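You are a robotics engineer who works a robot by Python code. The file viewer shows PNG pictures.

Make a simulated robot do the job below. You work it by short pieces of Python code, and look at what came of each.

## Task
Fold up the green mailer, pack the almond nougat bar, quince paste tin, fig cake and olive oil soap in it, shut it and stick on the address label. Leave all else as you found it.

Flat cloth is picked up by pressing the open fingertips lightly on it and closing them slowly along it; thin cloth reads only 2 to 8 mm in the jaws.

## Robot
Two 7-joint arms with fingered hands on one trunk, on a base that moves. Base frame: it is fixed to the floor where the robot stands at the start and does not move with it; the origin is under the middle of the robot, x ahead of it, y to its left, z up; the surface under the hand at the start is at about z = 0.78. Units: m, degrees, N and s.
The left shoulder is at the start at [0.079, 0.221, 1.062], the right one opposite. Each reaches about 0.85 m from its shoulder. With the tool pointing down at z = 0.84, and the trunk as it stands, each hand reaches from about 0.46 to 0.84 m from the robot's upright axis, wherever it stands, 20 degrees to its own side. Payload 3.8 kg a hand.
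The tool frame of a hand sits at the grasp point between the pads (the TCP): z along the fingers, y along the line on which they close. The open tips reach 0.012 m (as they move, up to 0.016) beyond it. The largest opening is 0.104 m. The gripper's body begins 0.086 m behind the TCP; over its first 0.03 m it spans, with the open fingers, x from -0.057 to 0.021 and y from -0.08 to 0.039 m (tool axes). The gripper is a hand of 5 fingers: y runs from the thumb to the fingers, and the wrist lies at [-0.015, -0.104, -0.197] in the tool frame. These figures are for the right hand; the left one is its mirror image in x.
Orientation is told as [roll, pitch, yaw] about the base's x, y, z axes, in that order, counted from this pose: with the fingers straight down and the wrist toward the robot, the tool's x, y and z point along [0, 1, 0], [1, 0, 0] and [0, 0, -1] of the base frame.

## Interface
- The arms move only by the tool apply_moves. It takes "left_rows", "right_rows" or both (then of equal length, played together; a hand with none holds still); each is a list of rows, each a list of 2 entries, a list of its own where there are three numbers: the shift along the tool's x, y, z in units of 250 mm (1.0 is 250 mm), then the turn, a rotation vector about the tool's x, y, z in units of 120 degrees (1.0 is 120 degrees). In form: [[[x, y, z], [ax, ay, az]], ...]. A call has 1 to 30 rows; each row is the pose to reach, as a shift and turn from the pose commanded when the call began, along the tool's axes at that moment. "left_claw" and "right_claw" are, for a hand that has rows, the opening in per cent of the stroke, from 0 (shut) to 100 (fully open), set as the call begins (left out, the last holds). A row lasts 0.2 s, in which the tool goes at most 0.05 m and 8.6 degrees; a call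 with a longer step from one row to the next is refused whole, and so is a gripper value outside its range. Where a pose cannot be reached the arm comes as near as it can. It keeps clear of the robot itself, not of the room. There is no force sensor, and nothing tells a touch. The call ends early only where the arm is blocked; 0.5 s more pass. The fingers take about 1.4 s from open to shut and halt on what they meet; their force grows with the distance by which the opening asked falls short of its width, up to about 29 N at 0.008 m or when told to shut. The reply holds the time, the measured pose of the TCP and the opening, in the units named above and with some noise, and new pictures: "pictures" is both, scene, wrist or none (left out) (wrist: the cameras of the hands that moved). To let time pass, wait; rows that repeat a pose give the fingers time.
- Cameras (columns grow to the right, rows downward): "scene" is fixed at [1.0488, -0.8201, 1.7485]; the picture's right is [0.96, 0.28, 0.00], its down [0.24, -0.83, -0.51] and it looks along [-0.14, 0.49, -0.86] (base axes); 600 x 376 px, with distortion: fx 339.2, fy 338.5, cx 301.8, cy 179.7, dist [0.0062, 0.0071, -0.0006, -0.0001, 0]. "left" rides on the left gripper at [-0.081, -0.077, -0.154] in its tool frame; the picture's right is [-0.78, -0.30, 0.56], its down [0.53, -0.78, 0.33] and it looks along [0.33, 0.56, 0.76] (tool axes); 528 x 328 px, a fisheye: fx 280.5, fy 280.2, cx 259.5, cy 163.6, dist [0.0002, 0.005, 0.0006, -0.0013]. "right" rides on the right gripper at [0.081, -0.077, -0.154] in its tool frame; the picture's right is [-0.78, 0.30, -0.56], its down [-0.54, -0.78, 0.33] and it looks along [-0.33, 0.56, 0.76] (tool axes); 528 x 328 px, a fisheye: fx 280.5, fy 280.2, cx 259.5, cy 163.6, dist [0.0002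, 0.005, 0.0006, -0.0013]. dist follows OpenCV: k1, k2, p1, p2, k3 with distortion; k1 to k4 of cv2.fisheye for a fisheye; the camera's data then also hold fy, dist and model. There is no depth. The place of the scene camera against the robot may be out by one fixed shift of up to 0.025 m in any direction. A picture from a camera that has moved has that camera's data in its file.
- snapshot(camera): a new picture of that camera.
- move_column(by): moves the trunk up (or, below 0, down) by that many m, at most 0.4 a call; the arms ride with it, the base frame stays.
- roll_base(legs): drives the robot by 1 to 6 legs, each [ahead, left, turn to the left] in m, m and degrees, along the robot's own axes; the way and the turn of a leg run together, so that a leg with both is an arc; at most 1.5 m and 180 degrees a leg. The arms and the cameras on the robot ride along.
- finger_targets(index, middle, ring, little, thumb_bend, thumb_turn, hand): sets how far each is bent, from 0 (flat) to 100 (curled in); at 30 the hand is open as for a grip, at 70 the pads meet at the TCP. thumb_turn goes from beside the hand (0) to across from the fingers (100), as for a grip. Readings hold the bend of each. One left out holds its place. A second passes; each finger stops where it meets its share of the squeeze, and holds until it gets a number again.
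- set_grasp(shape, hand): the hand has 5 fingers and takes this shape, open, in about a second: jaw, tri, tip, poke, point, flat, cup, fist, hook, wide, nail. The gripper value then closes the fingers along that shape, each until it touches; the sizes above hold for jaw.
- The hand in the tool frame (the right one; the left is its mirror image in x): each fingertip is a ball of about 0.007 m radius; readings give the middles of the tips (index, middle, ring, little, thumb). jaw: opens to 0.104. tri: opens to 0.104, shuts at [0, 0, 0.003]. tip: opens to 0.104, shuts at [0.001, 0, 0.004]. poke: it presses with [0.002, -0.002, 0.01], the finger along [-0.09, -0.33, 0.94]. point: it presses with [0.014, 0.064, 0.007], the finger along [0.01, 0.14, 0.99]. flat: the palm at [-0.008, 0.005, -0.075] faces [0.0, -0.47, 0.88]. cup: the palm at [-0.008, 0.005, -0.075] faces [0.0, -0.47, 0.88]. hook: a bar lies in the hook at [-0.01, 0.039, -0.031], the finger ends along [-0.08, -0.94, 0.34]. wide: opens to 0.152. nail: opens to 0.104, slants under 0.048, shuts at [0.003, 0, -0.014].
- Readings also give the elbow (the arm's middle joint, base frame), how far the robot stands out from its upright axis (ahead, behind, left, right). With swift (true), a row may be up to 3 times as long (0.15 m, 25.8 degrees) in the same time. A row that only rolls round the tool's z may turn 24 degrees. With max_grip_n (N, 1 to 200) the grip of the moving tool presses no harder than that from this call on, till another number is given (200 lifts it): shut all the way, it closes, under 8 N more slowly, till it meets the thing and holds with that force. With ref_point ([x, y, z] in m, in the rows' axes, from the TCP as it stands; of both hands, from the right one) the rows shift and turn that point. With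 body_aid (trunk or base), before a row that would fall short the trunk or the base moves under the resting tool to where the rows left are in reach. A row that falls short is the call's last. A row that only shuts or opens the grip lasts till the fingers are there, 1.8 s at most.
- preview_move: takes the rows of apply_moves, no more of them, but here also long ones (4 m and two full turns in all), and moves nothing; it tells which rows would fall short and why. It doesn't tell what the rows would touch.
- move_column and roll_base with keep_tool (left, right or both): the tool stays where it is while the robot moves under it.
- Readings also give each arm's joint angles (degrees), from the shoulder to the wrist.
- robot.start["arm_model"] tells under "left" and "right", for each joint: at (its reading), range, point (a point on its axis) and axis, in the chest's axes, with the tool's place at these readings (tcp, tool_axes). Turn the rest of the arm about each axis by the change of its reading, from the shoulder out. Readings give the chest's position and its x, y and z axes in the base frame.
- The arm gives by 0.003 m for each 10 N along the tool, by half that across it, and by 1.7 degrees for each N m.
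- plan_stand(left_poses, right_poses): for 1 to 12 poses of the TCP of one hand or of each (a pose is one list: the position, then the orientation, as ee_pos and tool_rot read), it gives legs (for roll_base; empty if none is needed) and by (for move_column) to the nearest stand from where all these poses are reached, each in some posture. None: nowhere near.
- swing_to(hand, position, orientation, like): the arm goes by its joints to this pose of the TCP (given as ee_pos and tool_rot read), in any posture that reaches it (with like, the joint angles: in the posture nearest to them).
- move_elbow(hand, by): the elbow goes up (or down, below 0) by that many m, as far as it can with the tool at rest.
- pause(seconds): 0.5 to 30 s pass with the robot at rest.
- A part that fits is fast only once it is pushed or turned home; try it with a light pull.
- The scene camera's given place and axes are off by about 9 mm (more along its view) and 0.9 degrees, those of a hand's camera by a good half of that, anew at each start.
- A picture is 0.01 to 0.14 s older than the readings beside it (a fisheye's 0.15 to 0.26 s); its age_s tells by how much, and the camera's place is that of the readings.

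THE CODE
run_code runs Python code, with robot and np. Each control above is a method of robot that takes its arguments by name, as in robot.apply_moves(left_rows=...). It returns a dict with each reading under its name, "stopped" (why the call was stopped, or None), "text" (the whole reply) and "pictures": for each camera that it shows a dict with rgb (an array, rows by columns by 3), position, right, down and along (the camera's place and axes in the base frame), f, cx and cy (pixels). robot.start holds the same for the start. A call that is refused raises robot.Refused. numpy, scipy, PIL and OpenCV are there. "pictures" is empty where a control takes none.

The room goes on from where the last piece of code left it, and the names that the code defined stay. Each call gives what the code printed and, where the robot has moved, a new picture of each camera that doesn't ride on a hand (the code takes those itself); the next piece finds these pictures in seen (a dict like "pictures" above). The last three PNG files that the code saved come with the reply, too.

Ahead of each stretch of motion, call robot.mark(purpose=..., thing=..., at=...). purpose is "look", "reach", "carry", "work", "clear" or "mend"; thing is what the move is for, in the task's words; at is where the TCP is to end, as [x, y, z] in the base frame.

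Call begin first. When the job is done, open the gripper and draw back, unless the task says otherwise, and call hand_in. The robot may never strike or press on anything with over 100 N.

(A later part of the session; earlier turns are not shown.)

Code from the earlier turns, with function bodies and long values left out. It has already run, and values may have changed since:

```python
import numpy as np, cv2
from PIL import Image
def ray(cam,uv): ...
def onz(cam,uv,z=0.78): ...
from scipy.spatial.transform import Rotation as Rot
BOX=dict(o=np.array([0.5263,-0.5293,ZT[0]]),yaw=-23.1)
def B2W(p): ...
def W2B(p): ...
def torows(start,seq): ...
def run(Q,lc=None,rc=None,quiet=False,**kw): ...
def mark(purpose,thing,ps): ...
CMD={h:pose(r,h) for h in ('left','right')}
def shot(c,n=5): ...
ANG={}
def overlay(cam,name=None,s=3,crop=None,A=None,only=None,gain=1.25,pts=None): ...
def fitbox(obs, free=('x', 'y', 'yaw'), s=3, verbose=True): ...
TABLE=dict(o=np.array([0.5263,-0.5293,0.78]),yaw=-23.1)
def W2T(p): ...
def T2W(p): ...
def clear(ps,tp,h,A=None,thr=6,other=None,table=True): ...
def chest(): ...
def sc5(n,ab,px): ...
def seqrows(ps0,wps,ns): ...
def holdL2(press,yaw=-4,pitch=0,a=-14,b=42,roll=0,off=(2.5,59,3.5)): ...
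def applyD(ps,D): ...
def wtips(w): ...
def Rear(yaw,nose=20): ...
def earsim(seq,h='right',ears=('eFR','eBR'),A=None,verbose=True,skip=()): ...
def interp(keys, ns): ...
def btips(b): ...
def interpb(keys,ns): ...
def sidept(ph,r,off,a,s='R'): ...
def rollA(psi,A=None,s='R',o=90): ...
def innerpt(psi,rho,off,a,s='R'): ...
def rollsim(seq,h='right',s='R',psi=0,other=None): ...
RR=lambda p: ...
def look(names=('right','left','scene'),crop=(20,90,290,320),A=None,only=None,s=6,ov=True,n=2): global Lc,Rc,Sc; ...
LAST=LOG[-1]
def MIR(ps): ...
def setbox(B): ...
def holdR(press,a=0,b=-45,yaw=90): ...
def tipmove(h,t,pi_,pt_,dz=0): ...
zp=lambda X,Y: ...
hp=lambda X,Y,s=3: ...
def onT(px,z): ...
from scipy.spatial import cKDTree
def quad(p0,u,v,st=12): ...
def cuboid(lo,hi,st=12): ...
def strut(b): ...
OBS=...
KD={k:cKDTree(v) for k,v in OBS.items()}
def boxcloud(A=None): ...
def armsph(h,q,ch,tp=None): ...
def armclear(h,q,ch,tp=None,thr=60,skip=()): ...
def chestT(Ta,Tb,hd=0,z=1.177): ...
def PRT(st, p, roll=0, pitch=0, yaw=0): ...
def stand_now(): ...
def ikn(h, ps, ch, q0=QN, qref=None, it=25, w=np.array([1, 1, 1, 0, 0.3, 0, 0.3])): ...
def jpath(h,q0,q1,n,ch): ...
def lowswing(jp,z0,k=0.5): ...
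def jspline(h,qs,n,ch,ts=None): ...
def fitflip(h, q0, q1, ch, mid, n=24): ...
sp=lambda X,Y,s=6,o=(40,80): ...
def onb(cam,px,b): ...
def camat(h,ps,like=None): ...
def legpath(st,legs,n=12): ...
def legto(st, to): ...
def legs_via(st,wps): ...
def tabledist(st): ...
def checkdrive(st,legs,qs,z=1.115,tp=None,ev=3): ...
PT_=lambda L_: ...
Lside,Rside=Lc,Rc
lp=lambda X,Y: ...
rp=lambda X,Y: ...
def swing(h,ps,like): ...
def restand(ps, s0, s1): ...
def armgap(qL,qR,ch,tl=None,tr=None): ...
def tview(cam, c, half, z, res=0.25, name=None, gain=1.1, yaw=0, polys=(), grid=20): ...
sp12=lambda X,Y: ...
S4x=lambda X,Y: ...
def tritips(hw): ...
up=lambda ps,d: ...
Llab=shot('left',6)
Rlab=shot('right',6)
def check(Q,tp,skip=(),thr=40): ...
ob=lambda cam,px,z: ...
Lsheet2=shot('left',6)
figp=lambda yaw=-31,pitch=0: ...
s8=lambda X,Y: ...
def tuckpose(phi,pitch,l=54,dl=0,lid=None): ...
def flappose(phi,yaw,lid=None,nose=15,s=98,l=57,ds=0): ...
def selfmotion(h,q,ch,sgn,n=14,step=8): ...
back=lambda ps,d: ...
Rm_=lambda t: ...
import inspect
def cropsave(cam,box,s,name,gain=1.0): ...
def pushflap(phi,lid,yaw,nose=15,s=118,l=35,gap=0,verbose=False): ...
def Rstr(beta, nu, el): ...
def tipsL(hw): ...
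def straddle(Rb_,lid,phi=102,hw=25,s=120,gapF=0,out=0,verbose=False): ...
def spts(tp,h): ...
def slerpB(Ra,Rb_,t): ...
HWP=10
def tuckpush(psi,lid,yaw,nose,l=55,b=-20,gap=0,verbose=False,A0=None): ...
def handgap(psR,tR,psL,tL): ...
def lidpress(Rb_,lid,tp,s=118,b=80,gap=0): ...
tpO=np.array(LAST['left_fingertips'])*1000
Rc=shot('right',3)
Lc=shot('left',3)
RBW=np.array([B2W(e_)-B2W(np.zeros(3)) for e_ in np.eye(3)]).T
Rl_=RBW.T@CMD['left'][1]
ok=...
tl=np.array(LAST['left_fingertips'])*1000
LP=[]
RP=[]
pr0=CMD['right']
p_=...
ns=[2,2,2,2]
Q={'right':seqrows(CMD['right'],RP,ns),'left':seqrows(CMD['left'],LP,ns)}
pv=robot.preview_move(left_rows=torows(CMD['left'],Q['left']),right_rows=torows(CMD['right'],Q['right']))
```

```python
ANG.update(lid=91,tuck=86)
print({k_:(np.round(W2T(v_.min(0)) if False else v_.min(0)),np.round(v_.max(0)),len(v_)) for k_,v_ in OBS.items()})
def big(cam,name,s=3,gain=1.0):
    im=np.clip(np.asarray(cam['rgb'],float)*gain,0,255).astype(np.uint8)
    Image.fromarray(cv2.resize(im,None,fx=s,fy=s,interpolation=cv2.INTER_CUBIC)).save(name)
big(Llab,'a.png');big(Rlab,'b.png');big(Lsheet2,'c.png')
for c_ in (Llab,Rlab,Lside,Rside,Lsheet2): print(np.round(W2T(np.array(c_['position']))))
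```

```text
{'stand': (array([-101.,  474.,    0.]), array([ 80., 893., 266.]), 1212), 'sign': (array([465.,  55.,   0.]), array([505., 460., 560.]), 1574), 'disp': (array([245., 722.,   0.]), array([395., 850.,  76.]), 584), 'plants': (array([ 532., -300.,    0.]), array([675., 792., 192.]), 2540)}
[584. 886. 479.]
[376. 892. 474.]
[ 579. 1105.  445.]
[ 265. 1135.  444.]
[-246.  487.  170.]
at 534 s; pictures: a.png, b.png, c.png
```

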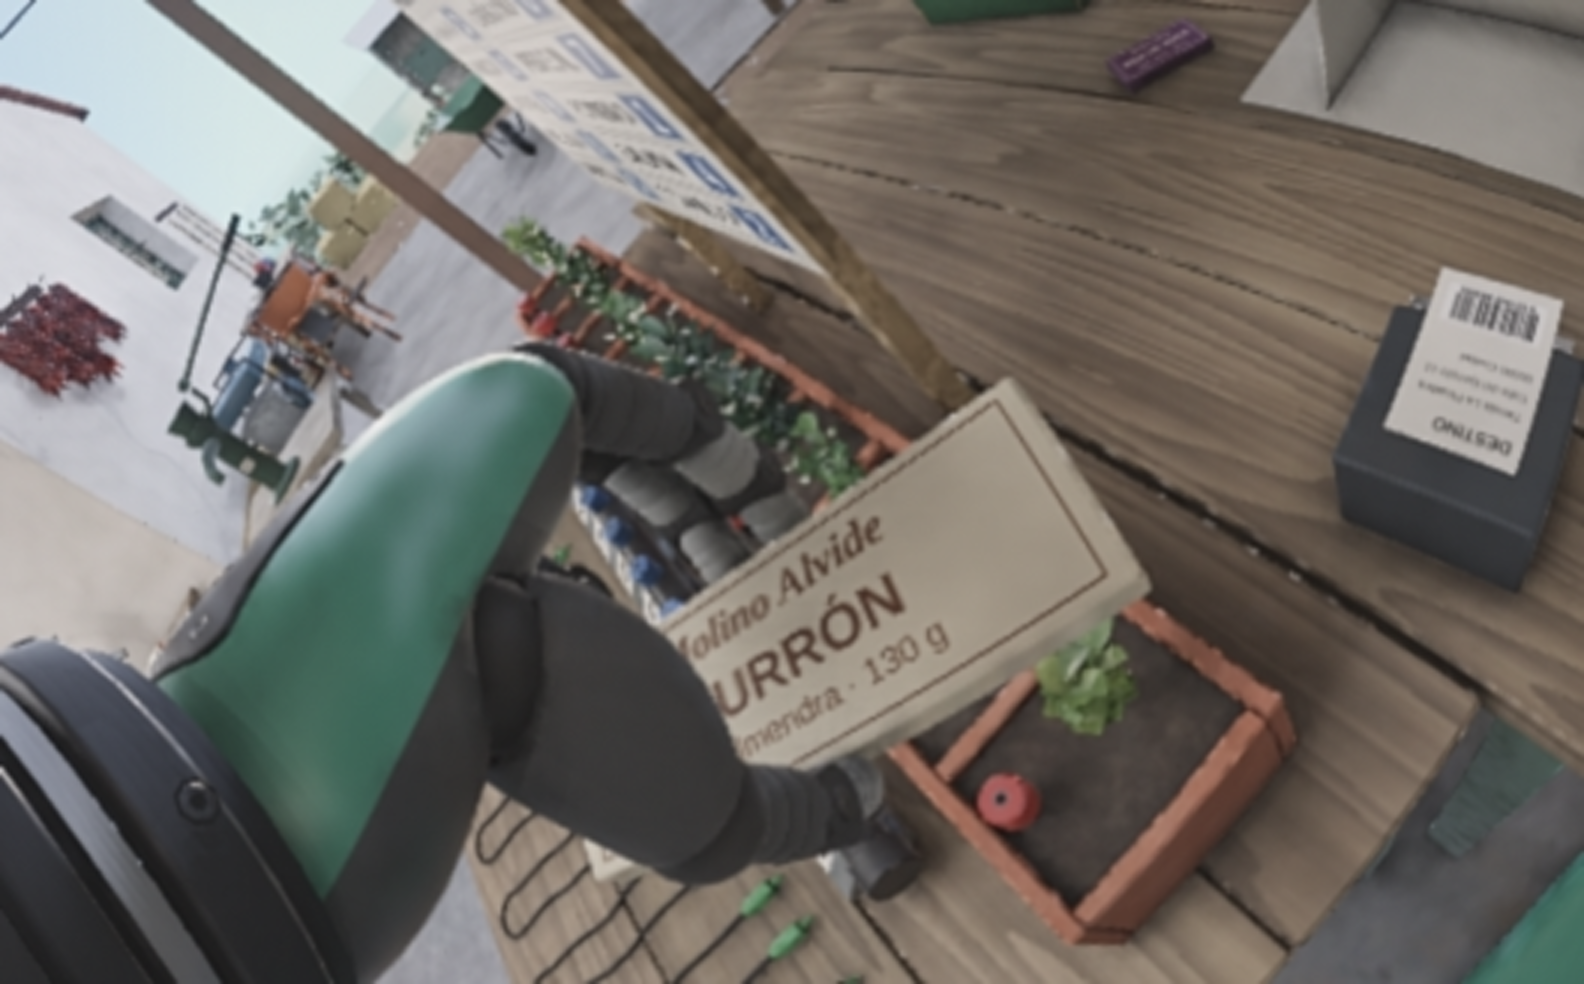

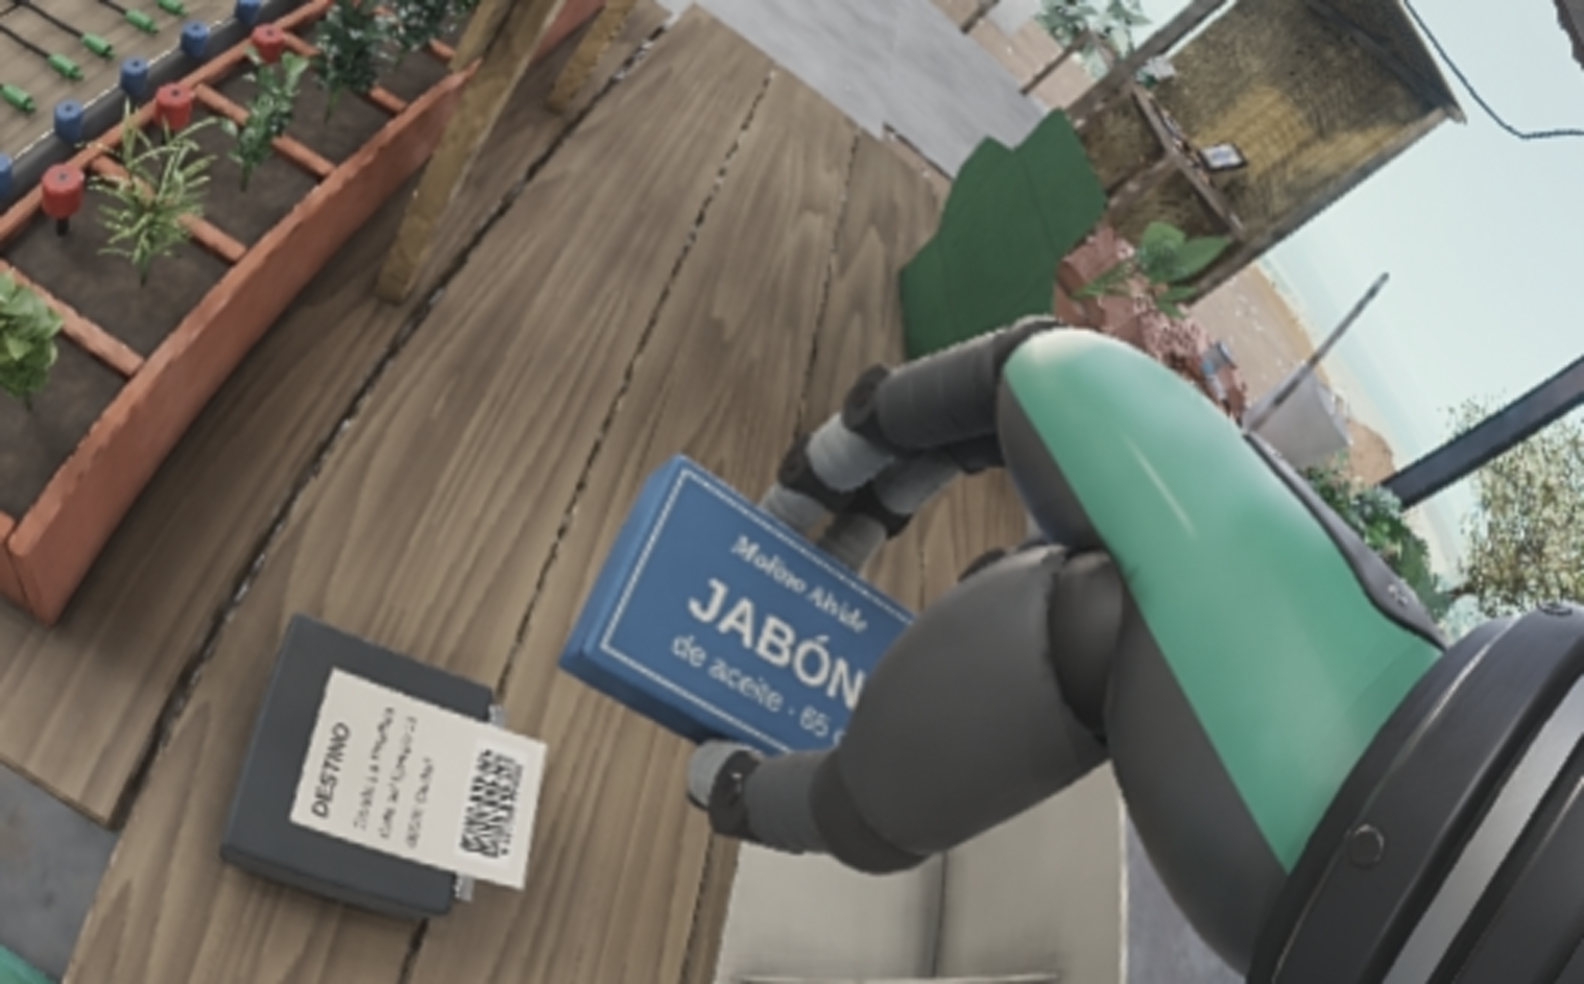

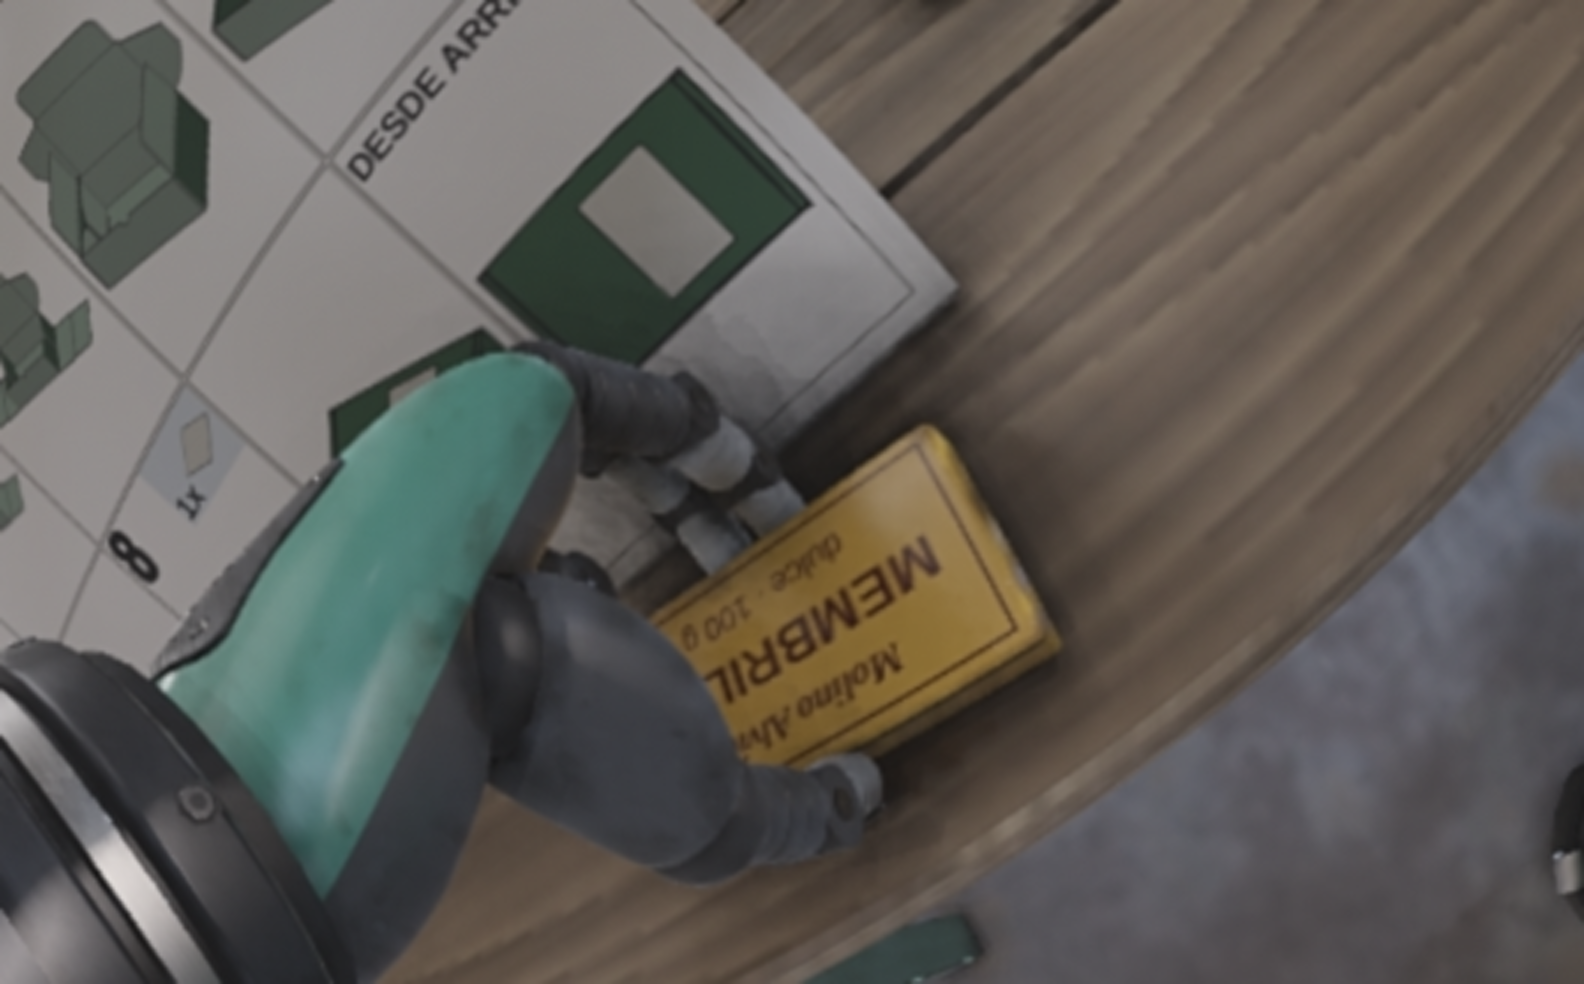

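```python
RTW=np.array([T2W(e_*1000)-T2W(np.zeros(3)) for e_ in np.eye(3)]).T
print(np.round(RTW,3), np.round(W2T(T2W(np.array([10,20,30.]))),2))
def Rpalm(hd,pitch,roll=0):
    h=np.radians(hd);p=np.radians(pitch)
    z=np.array([np.cos(h)*np.cos(p),np.sin(h)*np.cos(p),-np.sin(p)]); y=np.array([np.cos(h)*np.sin(p),np.sin(h)*np.sin(p),np.cos(p)])
    R_=np.array([np.cross(y,z),y,z]).T
    return R_@Rot.from_euler('z',roll,degrees=True).as_matrix()
LC=np.array([[256,734],[246,811],[361.5,828],[371.6,750.6]])
lu=((LC[2]+LC[3])-(LC[0]+LC[1]))/2; lu/=np.linalg.norm(lu); lv=np.array([-lu[1],lu[0]]); l0=(LC[0]+LC[1])/2
def labpt(u,v,z=75): return np.r_[l0+lu*u+lv*v,z]
HD=-55;PI=24
pinL=(T2W(labpt(14,18)),RTW@Rpalm(HD,PI))
print(labpt(14,18))
KD['box']=cKDTree(boxcloud())
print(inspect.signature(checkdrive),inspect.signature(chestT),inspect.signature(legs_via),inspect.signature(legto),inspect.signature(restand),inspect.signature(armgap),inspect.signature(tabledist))
ch=chest(); print(ch)
for stn in ((-227,1263,-65),(-290,1250,-55),(-200,1290,-70)):
    c_=chestT(*stn,ch[0][2] if isinstance(ch,tuple) else 1.115)
    for q0_ in ([40,25,-35,100,0,-50,40],):
        res=ikn('left',pinL,c_,q0_,q0_,it=80); print(stn,res,armclear('left',np.array(res[2]),c_,tritips(22),thr=70))
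```

```text
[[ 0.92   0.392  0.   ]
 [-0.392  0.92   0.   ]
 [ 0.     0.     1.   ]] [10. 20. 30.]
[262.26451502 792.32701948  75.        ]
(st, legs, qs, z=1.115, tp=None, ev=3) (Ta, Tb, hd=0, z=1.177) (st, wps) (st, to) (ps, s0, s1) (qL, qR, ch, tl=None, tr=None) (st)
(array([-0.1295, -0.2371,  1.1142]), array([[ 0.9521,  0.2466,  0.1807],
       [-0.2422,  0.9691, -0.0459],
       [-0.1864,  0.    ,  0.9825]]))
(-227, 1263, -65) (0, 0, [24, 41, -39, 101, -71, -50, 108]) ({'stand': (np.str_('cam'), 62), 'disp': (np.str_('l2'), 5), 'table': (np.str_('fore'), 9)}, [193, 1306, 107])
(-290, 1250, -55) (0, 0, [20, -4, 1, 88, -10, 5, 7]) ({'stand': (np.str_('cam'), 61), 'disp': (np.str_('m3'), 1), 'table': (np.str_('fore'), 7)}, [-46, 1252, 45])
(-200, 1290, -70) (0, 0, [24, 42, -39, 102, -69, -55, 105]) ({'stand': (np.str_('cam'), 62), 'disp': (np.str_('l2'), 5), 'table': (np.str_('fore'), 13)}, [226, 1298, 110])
at 534 s; pictures: none, as the robot has not moved
```

```python
def onTz(cam,px3,z):
    o=np.array(cam['position']); d=ray(cam,hp(*px3)); d=np.asarray(d).reshape(-1)[-3:]
    zw=T2W(np.array([0,0,z]))[2]
    return W2T(o+d*(zw-o[2])/d[2])
def tolab(p): return np.round([(p[:2]-l0)@lu,(p[:2]-l0)@lv,p[2]],1)
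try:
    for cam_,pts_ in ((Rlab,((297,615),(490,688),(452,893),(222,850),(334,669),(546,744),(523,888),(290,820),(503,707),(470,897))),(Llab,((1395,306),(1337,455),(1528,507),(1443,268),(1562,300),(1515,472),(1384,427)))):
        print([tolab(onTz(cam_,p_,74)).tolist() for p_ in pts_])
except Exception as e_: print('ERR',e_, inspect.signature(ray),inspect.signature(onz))
big(Rside,'a.png');big(Lside,'b.png')
```

```text
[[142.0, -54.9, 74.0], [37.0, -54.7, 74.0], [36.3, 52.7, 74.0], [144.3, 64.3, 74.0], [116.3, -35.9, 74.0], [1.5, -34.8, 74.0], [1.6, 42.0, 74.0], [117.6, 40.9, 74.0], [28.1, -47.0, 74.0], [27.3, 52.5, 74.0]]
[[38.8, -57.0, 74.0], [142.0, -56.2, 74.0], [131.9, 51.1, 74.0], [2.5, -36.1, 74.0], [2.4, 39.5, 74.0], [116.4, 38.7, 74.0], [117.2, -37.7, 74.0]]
at 534 s; pictures: a.png, b.png
```

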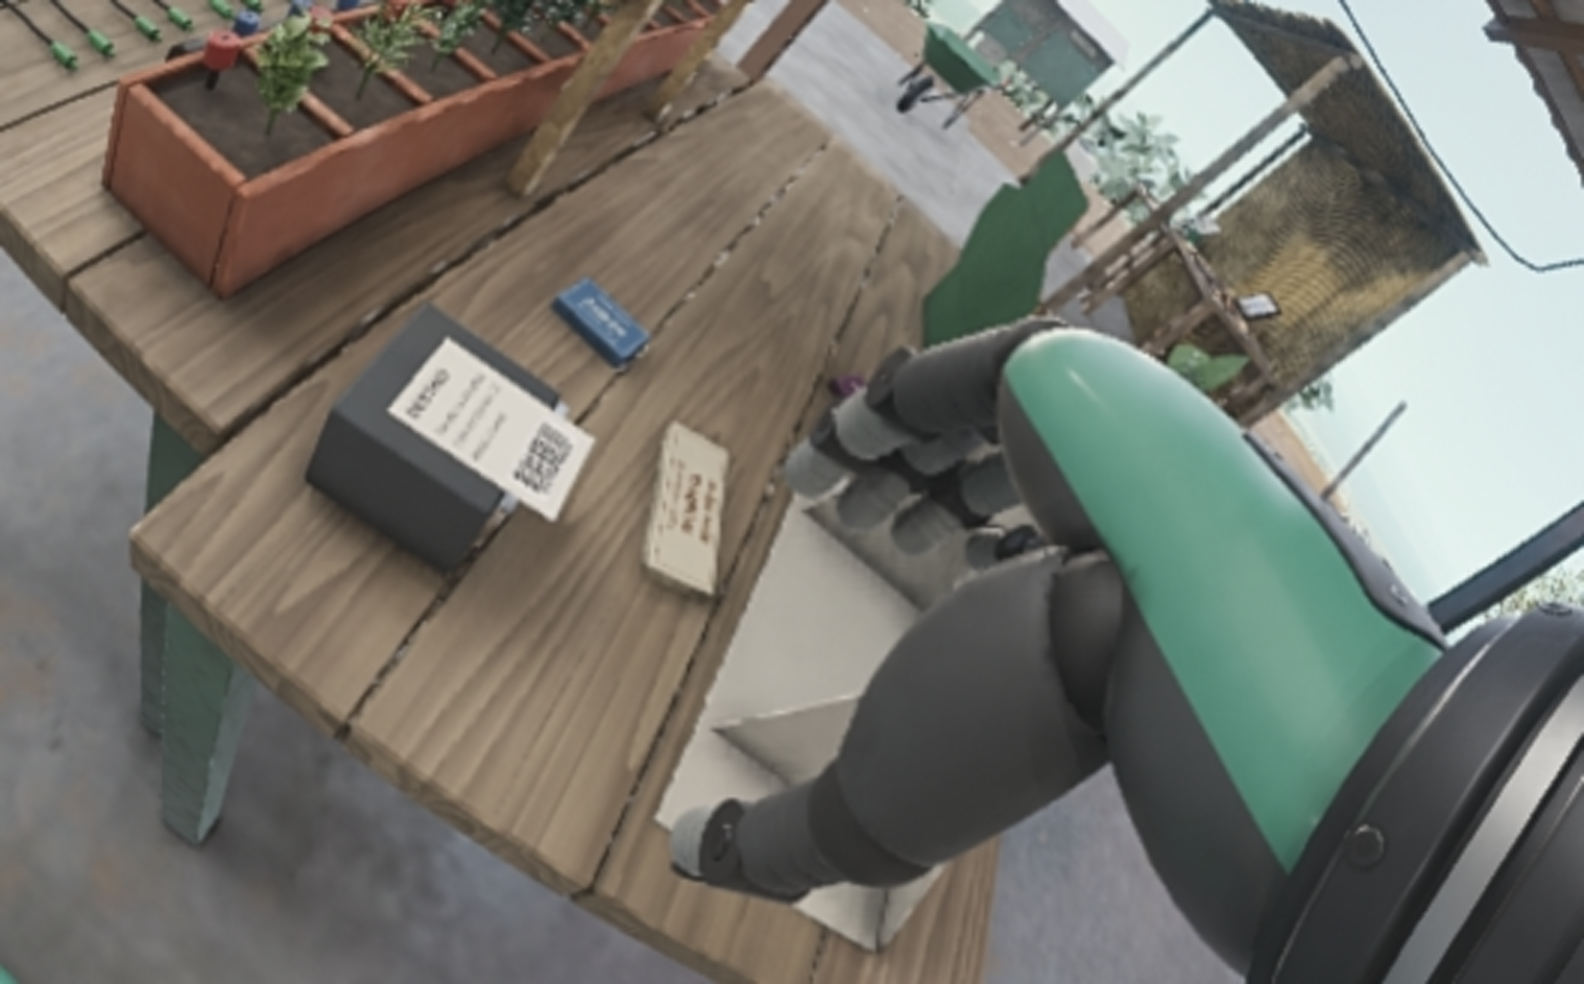

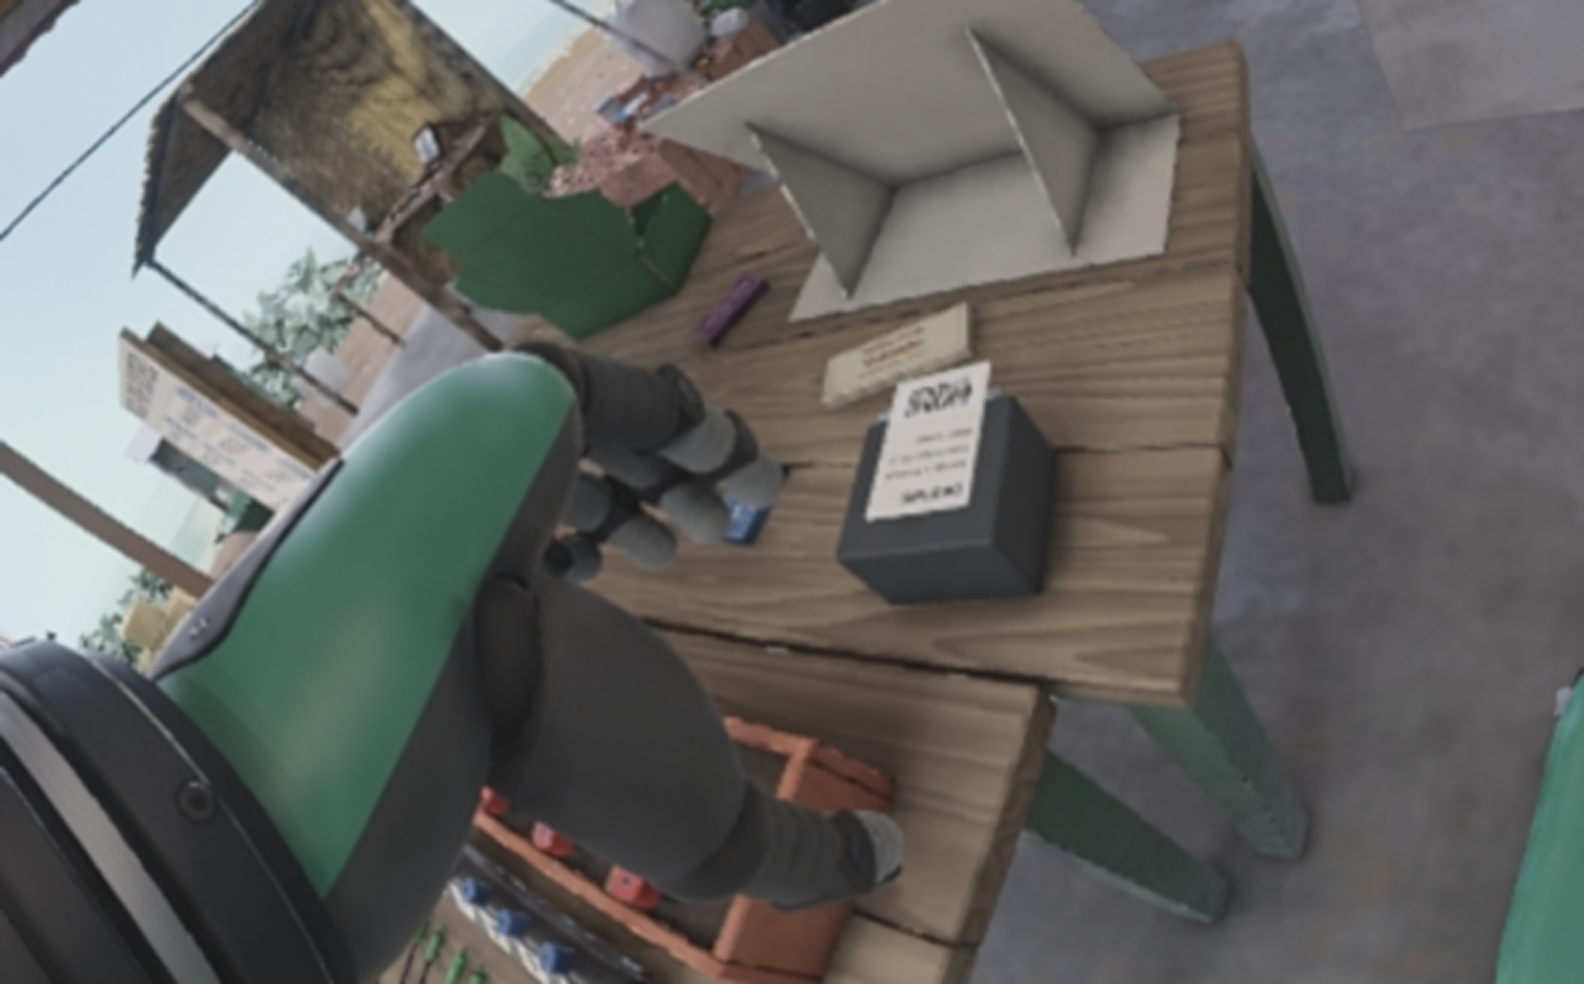

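```python
STN=(-235,1270,-62); HD=-50; PI=26
pinL=(T2W(labpt(14,18)),RTW@Rpalm(HD,PI))
s_now=stand_now(); print(s_now)
# travel poses, given at the label stand and brought back to the present stand
fw=np.array([np.cos(np.radians(HD)),np.sin(np.radians(HD)),0])
trL_at=(T2W(labpt(14,18)-fw*105+np.array([0,0,90])),RTW@Rpalm(HD,PI+4))
trL=restand(trL_at,STN,s_now)
trR=(CMD['right'][0]+RBW@np.array([-70,-75,60])/1000,Rear(32,34))
print(np.round(W2B(trL[0])*1000),np.round(W2B(trR[0])*1000))
ch=chest()
print(ikn('left',trL,ch,np.array(LAST['left_joint angles']),np.array(LAST['left_joint angles']),it=80),ikn('right',trR,ch,np.array(LAST['right_joint angles']),np.array(LAST['right_joint angles']),it=80))
u1=(CMD['left'][0]+RBW@np.array([-2,4,25])/1000,CMD['left'][1])
u2=(CMD['left'][0]+RBW@np.array([-10,35,65])/1000,slerpB(CMD['left'][1],trL[1],0.2))
print(clear(u2,tl,'left',ANG,thr=15))
mark('clear','lid of the green mailer',u2)
r=run({'left':seqrows(CMD['left'],[u1,u2],[3,3])})
look(('right','left','scene'),crop=(90,110,250,250),A=ANG,s=6)
```

```text
(np.float64(-739.3448427914957), np.float64(9.597053590478742), 8.900000000000002)
[-100.  249.  163.] [-190. -148.  197.]
(0, 0, [50, 58, -68, 130, -41, -80, 93]) (13, 2, [17, 41, -6, 141, 15, -80, 105])
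{}
MSG ["left joints allow a turn about the tool's z of: [50.0, -140.0]"]
left tcp [-68.6 143.  135.9] err [ 1.3 -0.9 -2.4] [ 0.5 -0.1  0.2] w 0.0745 bend [54.0, 55.0, 95.0, 96.0, 33.0, 100.0] q [56.8, 50.9, -60.8, 120.8, -2.6, -48.8, 55.7]
   tips [[-52.3, 122.7, 148.1], [-45.1, 138.5, 151.5], [-97.8, 175.1, 177.4], [-99.0, 188.1, 185.1], [-103.4, 176.6, 98.2]]
at 536 s; pictures: scene, a.png, b.png, c.png
```

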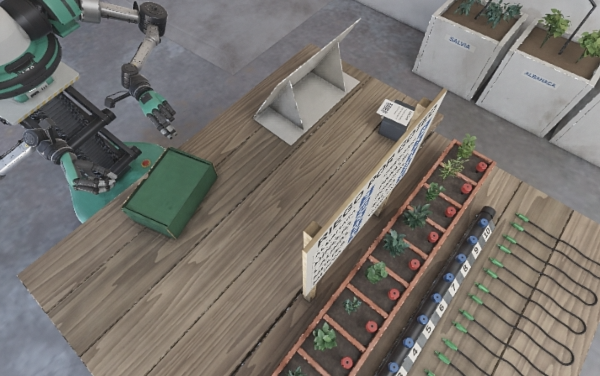

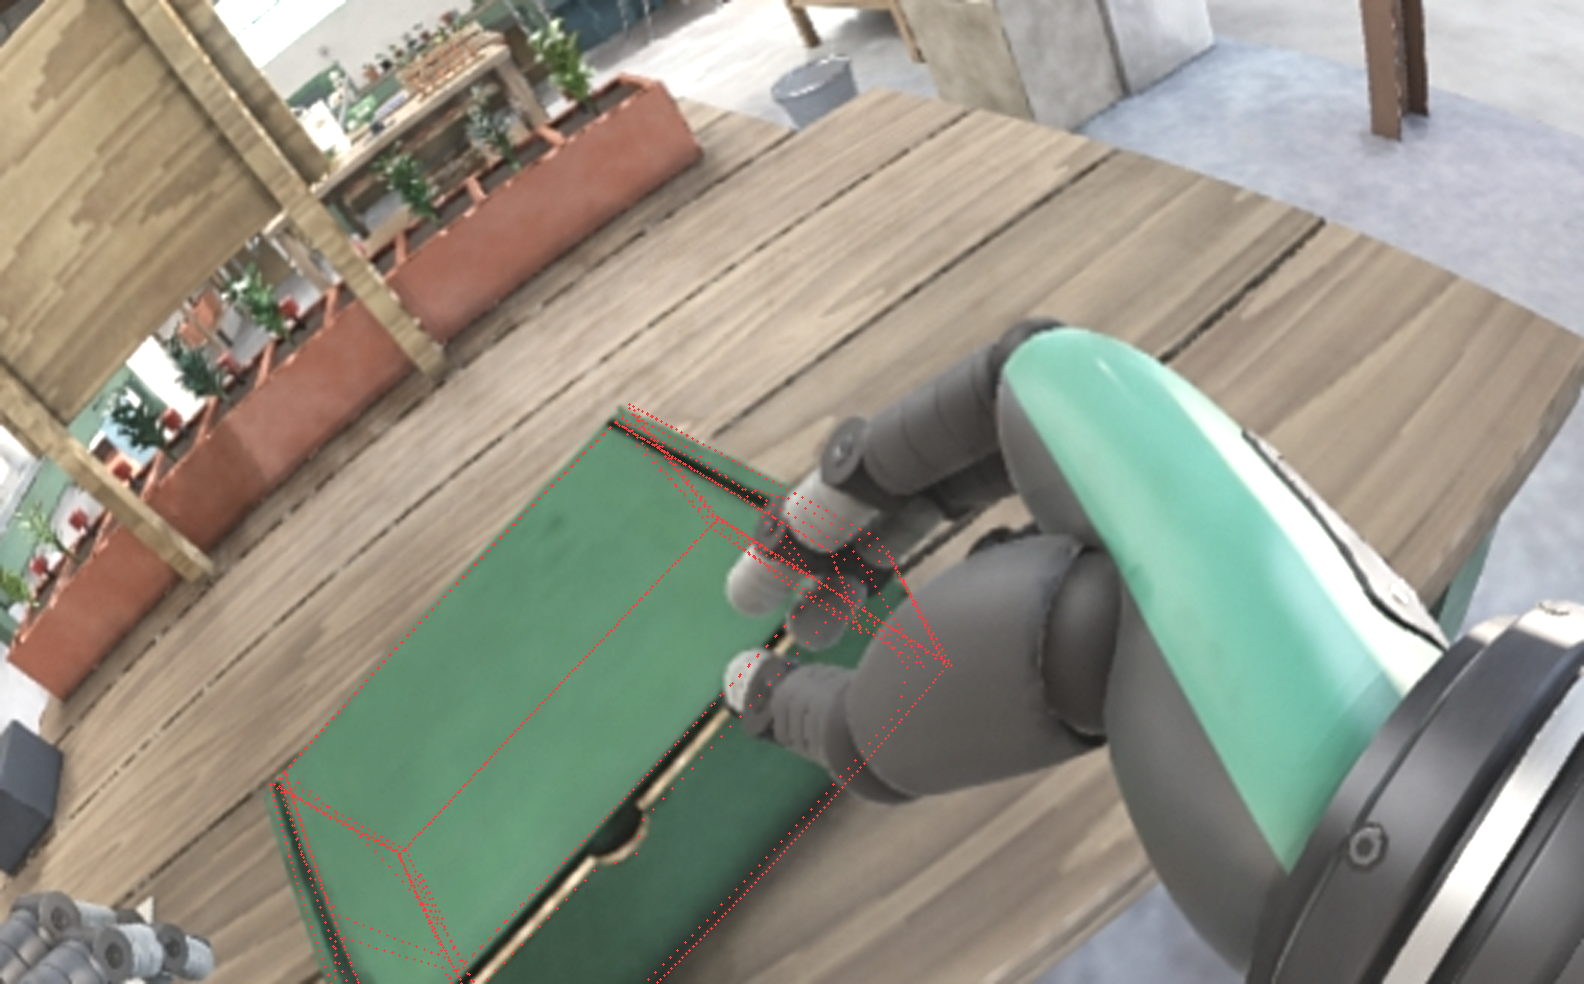

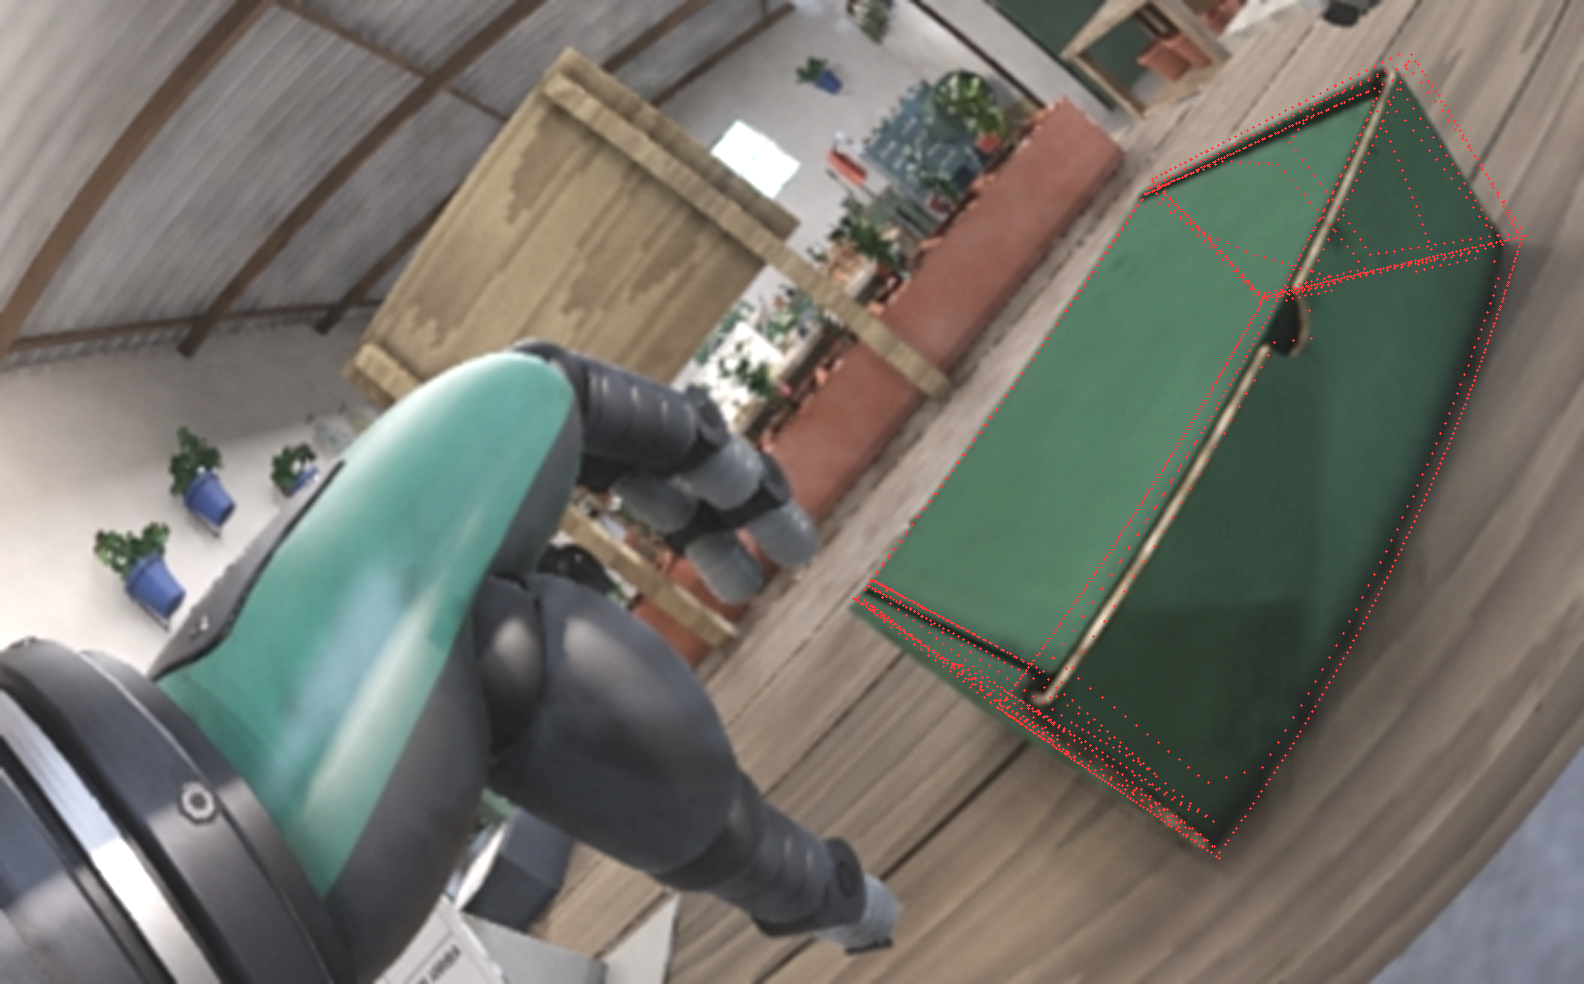

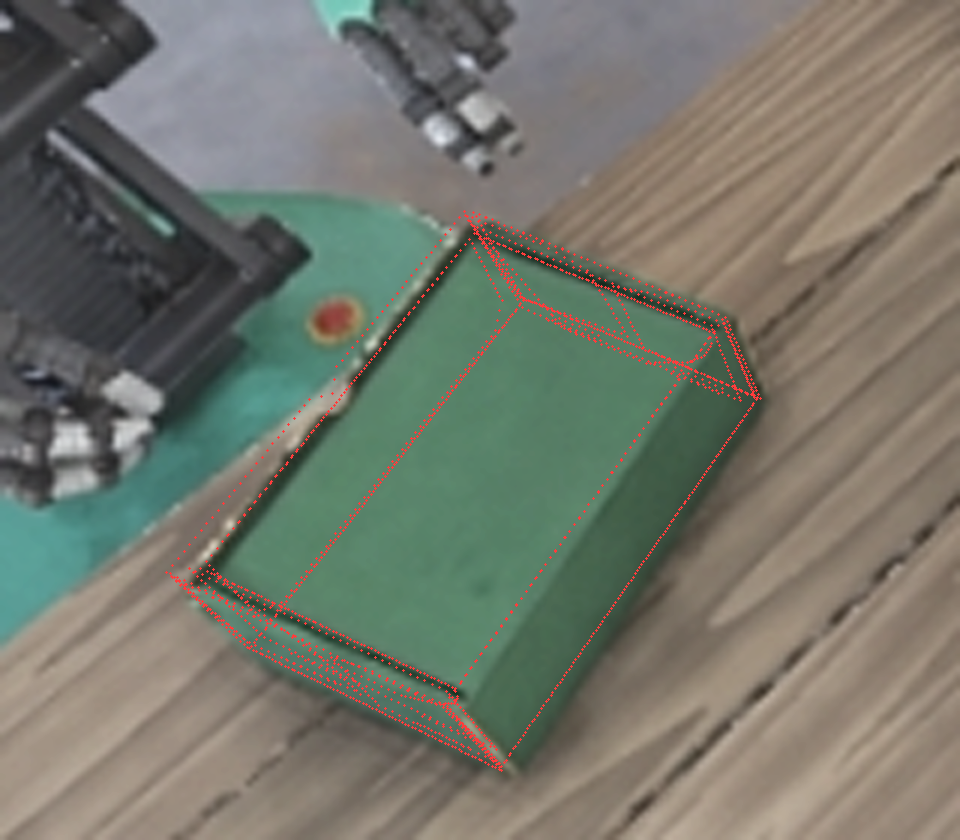

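```python
obs=[(Lc,'F',(-163,121),(1043,700)),(Lc,'F',(-163,-121),(1393,74)),(Lc,'F',(-79.5,-121),(1503,248)),(Lc,'F',(-79.5,121),(1216,846)),(Lc,'F',(-163,11),(1265,348)),(Lc,'lid',(163,112),(872,590)),(Lc,'lid',(163,-112),(1143,200)),
     (Rc,'lid',(163,-112),(612,425)),(Rc,'lid',(163,112),(280,789)),(Rc,'F',(-163,11),(592,857)),(Rc,'F',(-163,-11),(641,803))]
fitbox(obs,free=('x','y','yaw','F','B'))
RBW=np.array([B2W(e_)-B2W(np.zeros(3)) for e_ in np.eye(3)]).T
KD['box']=cKDTree(boxcloud()); Lshut,Rshut=Lc,Rc
print(np.round(W2T(BOX['o'])),BOX['yaw']-TABLE['yaw'] if isinstance(TABLE,dict) else TABLE)
trR=(CMD['right'][0]+RBW@np.array([-30,-40,50])/1000,CMD['right'][1])
qL0=np.array(LAST['left_joint angles']);qR0=np.array(LAST['right_joint angles'])
rl=ikn('left',trL,ch,qL0,qL0,it=80); rr_=ikn('right',trR,ch,qR0,qR0,it=80); print(rl,rr_)
wps=[(-760,700,0),(-640,1250,-35),(-330,1420,-62),(-245,1288,-62)]
legs=legs_via(s_now,wps); print(np.round(legs,3))
checkdrive(s_now,legs,{'left':np.array(rl[2]),'right':np.array(rr_[2])},tp={'left':tritips(22),'right':tritips(10)},ev=3)
```

```text
{'x': 504.6, 'y': -439.3, 'yaw': -6.0, 'F': 84.3, 'B': 97.0} res px [-0.4, 1.8, 0.2, -4.4, -0.8, -2.3, 0.5, -0.4, 0.1, -2.6, 0.0, 0.0, -0.0, 0.0, -0.4, 1.3, 1.5, -0.4, -0.6, -0.2, -1.1, 0.4]
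[-55.  74.   2.] 17.137358712198576
(0, 0, [48, 58, -66, 130, -42, -79, 92]) (0, 0, [23, 38, -21, 137, -2, -77, 118])
[[  0.033   0.691  -8.9  ]
 [ -0.052   0.569 -35.   ]
 [  0.079   0.348 -27.   ]
 [  0.156   0.013   0.   ]]
Traceback (most recent call last):
  File "code193", line 24, in checkdrive
    ch_=chestT(*s_,z=z);print(np.round(s_),tabledist(s_),[armclear(h,q,ch_,tp,thr=90)[0] for h,q in qs.items()])
                                                          ~~~~~~~~^^^^^^^^^^^^^^^^^^^
  File "code181", line 31, in armclear
    X,r,N,el=armsph(h,q,ch,tp);o={}
             ~~~~~~^^^^^^^^^^^
  File "code181", line 28, in armsph
    A,Nn=spheres(JAW if tp is None else tp,h)
         ~~~~~~~^^^^^^^^^^^^^^^^^^^^^^^^^^^^^
  File "code50", line 28, in spheres
    c=finger_chain(i,tp[i]);nm='imrl'[i]
                     ~~^^^
KeyError: 0
at 536 s; pictures: none, as the robot has not moved
```

```python
ANG['lid']=180-ANG['B']+1
overlay(Lc,'a.png',5,(260,0,528,300),ANG,None,1.5)
overlay(Rc,'b.png',5,(70,110,330,328),ANG,None,1.3)
Sc=shot('scene',6)
overlay(Sc,'c.png',9,(110,135,230,250),ANG,None,1.2)
```

```text
at 536 s; pictures: a.png, b.png, c.png
```

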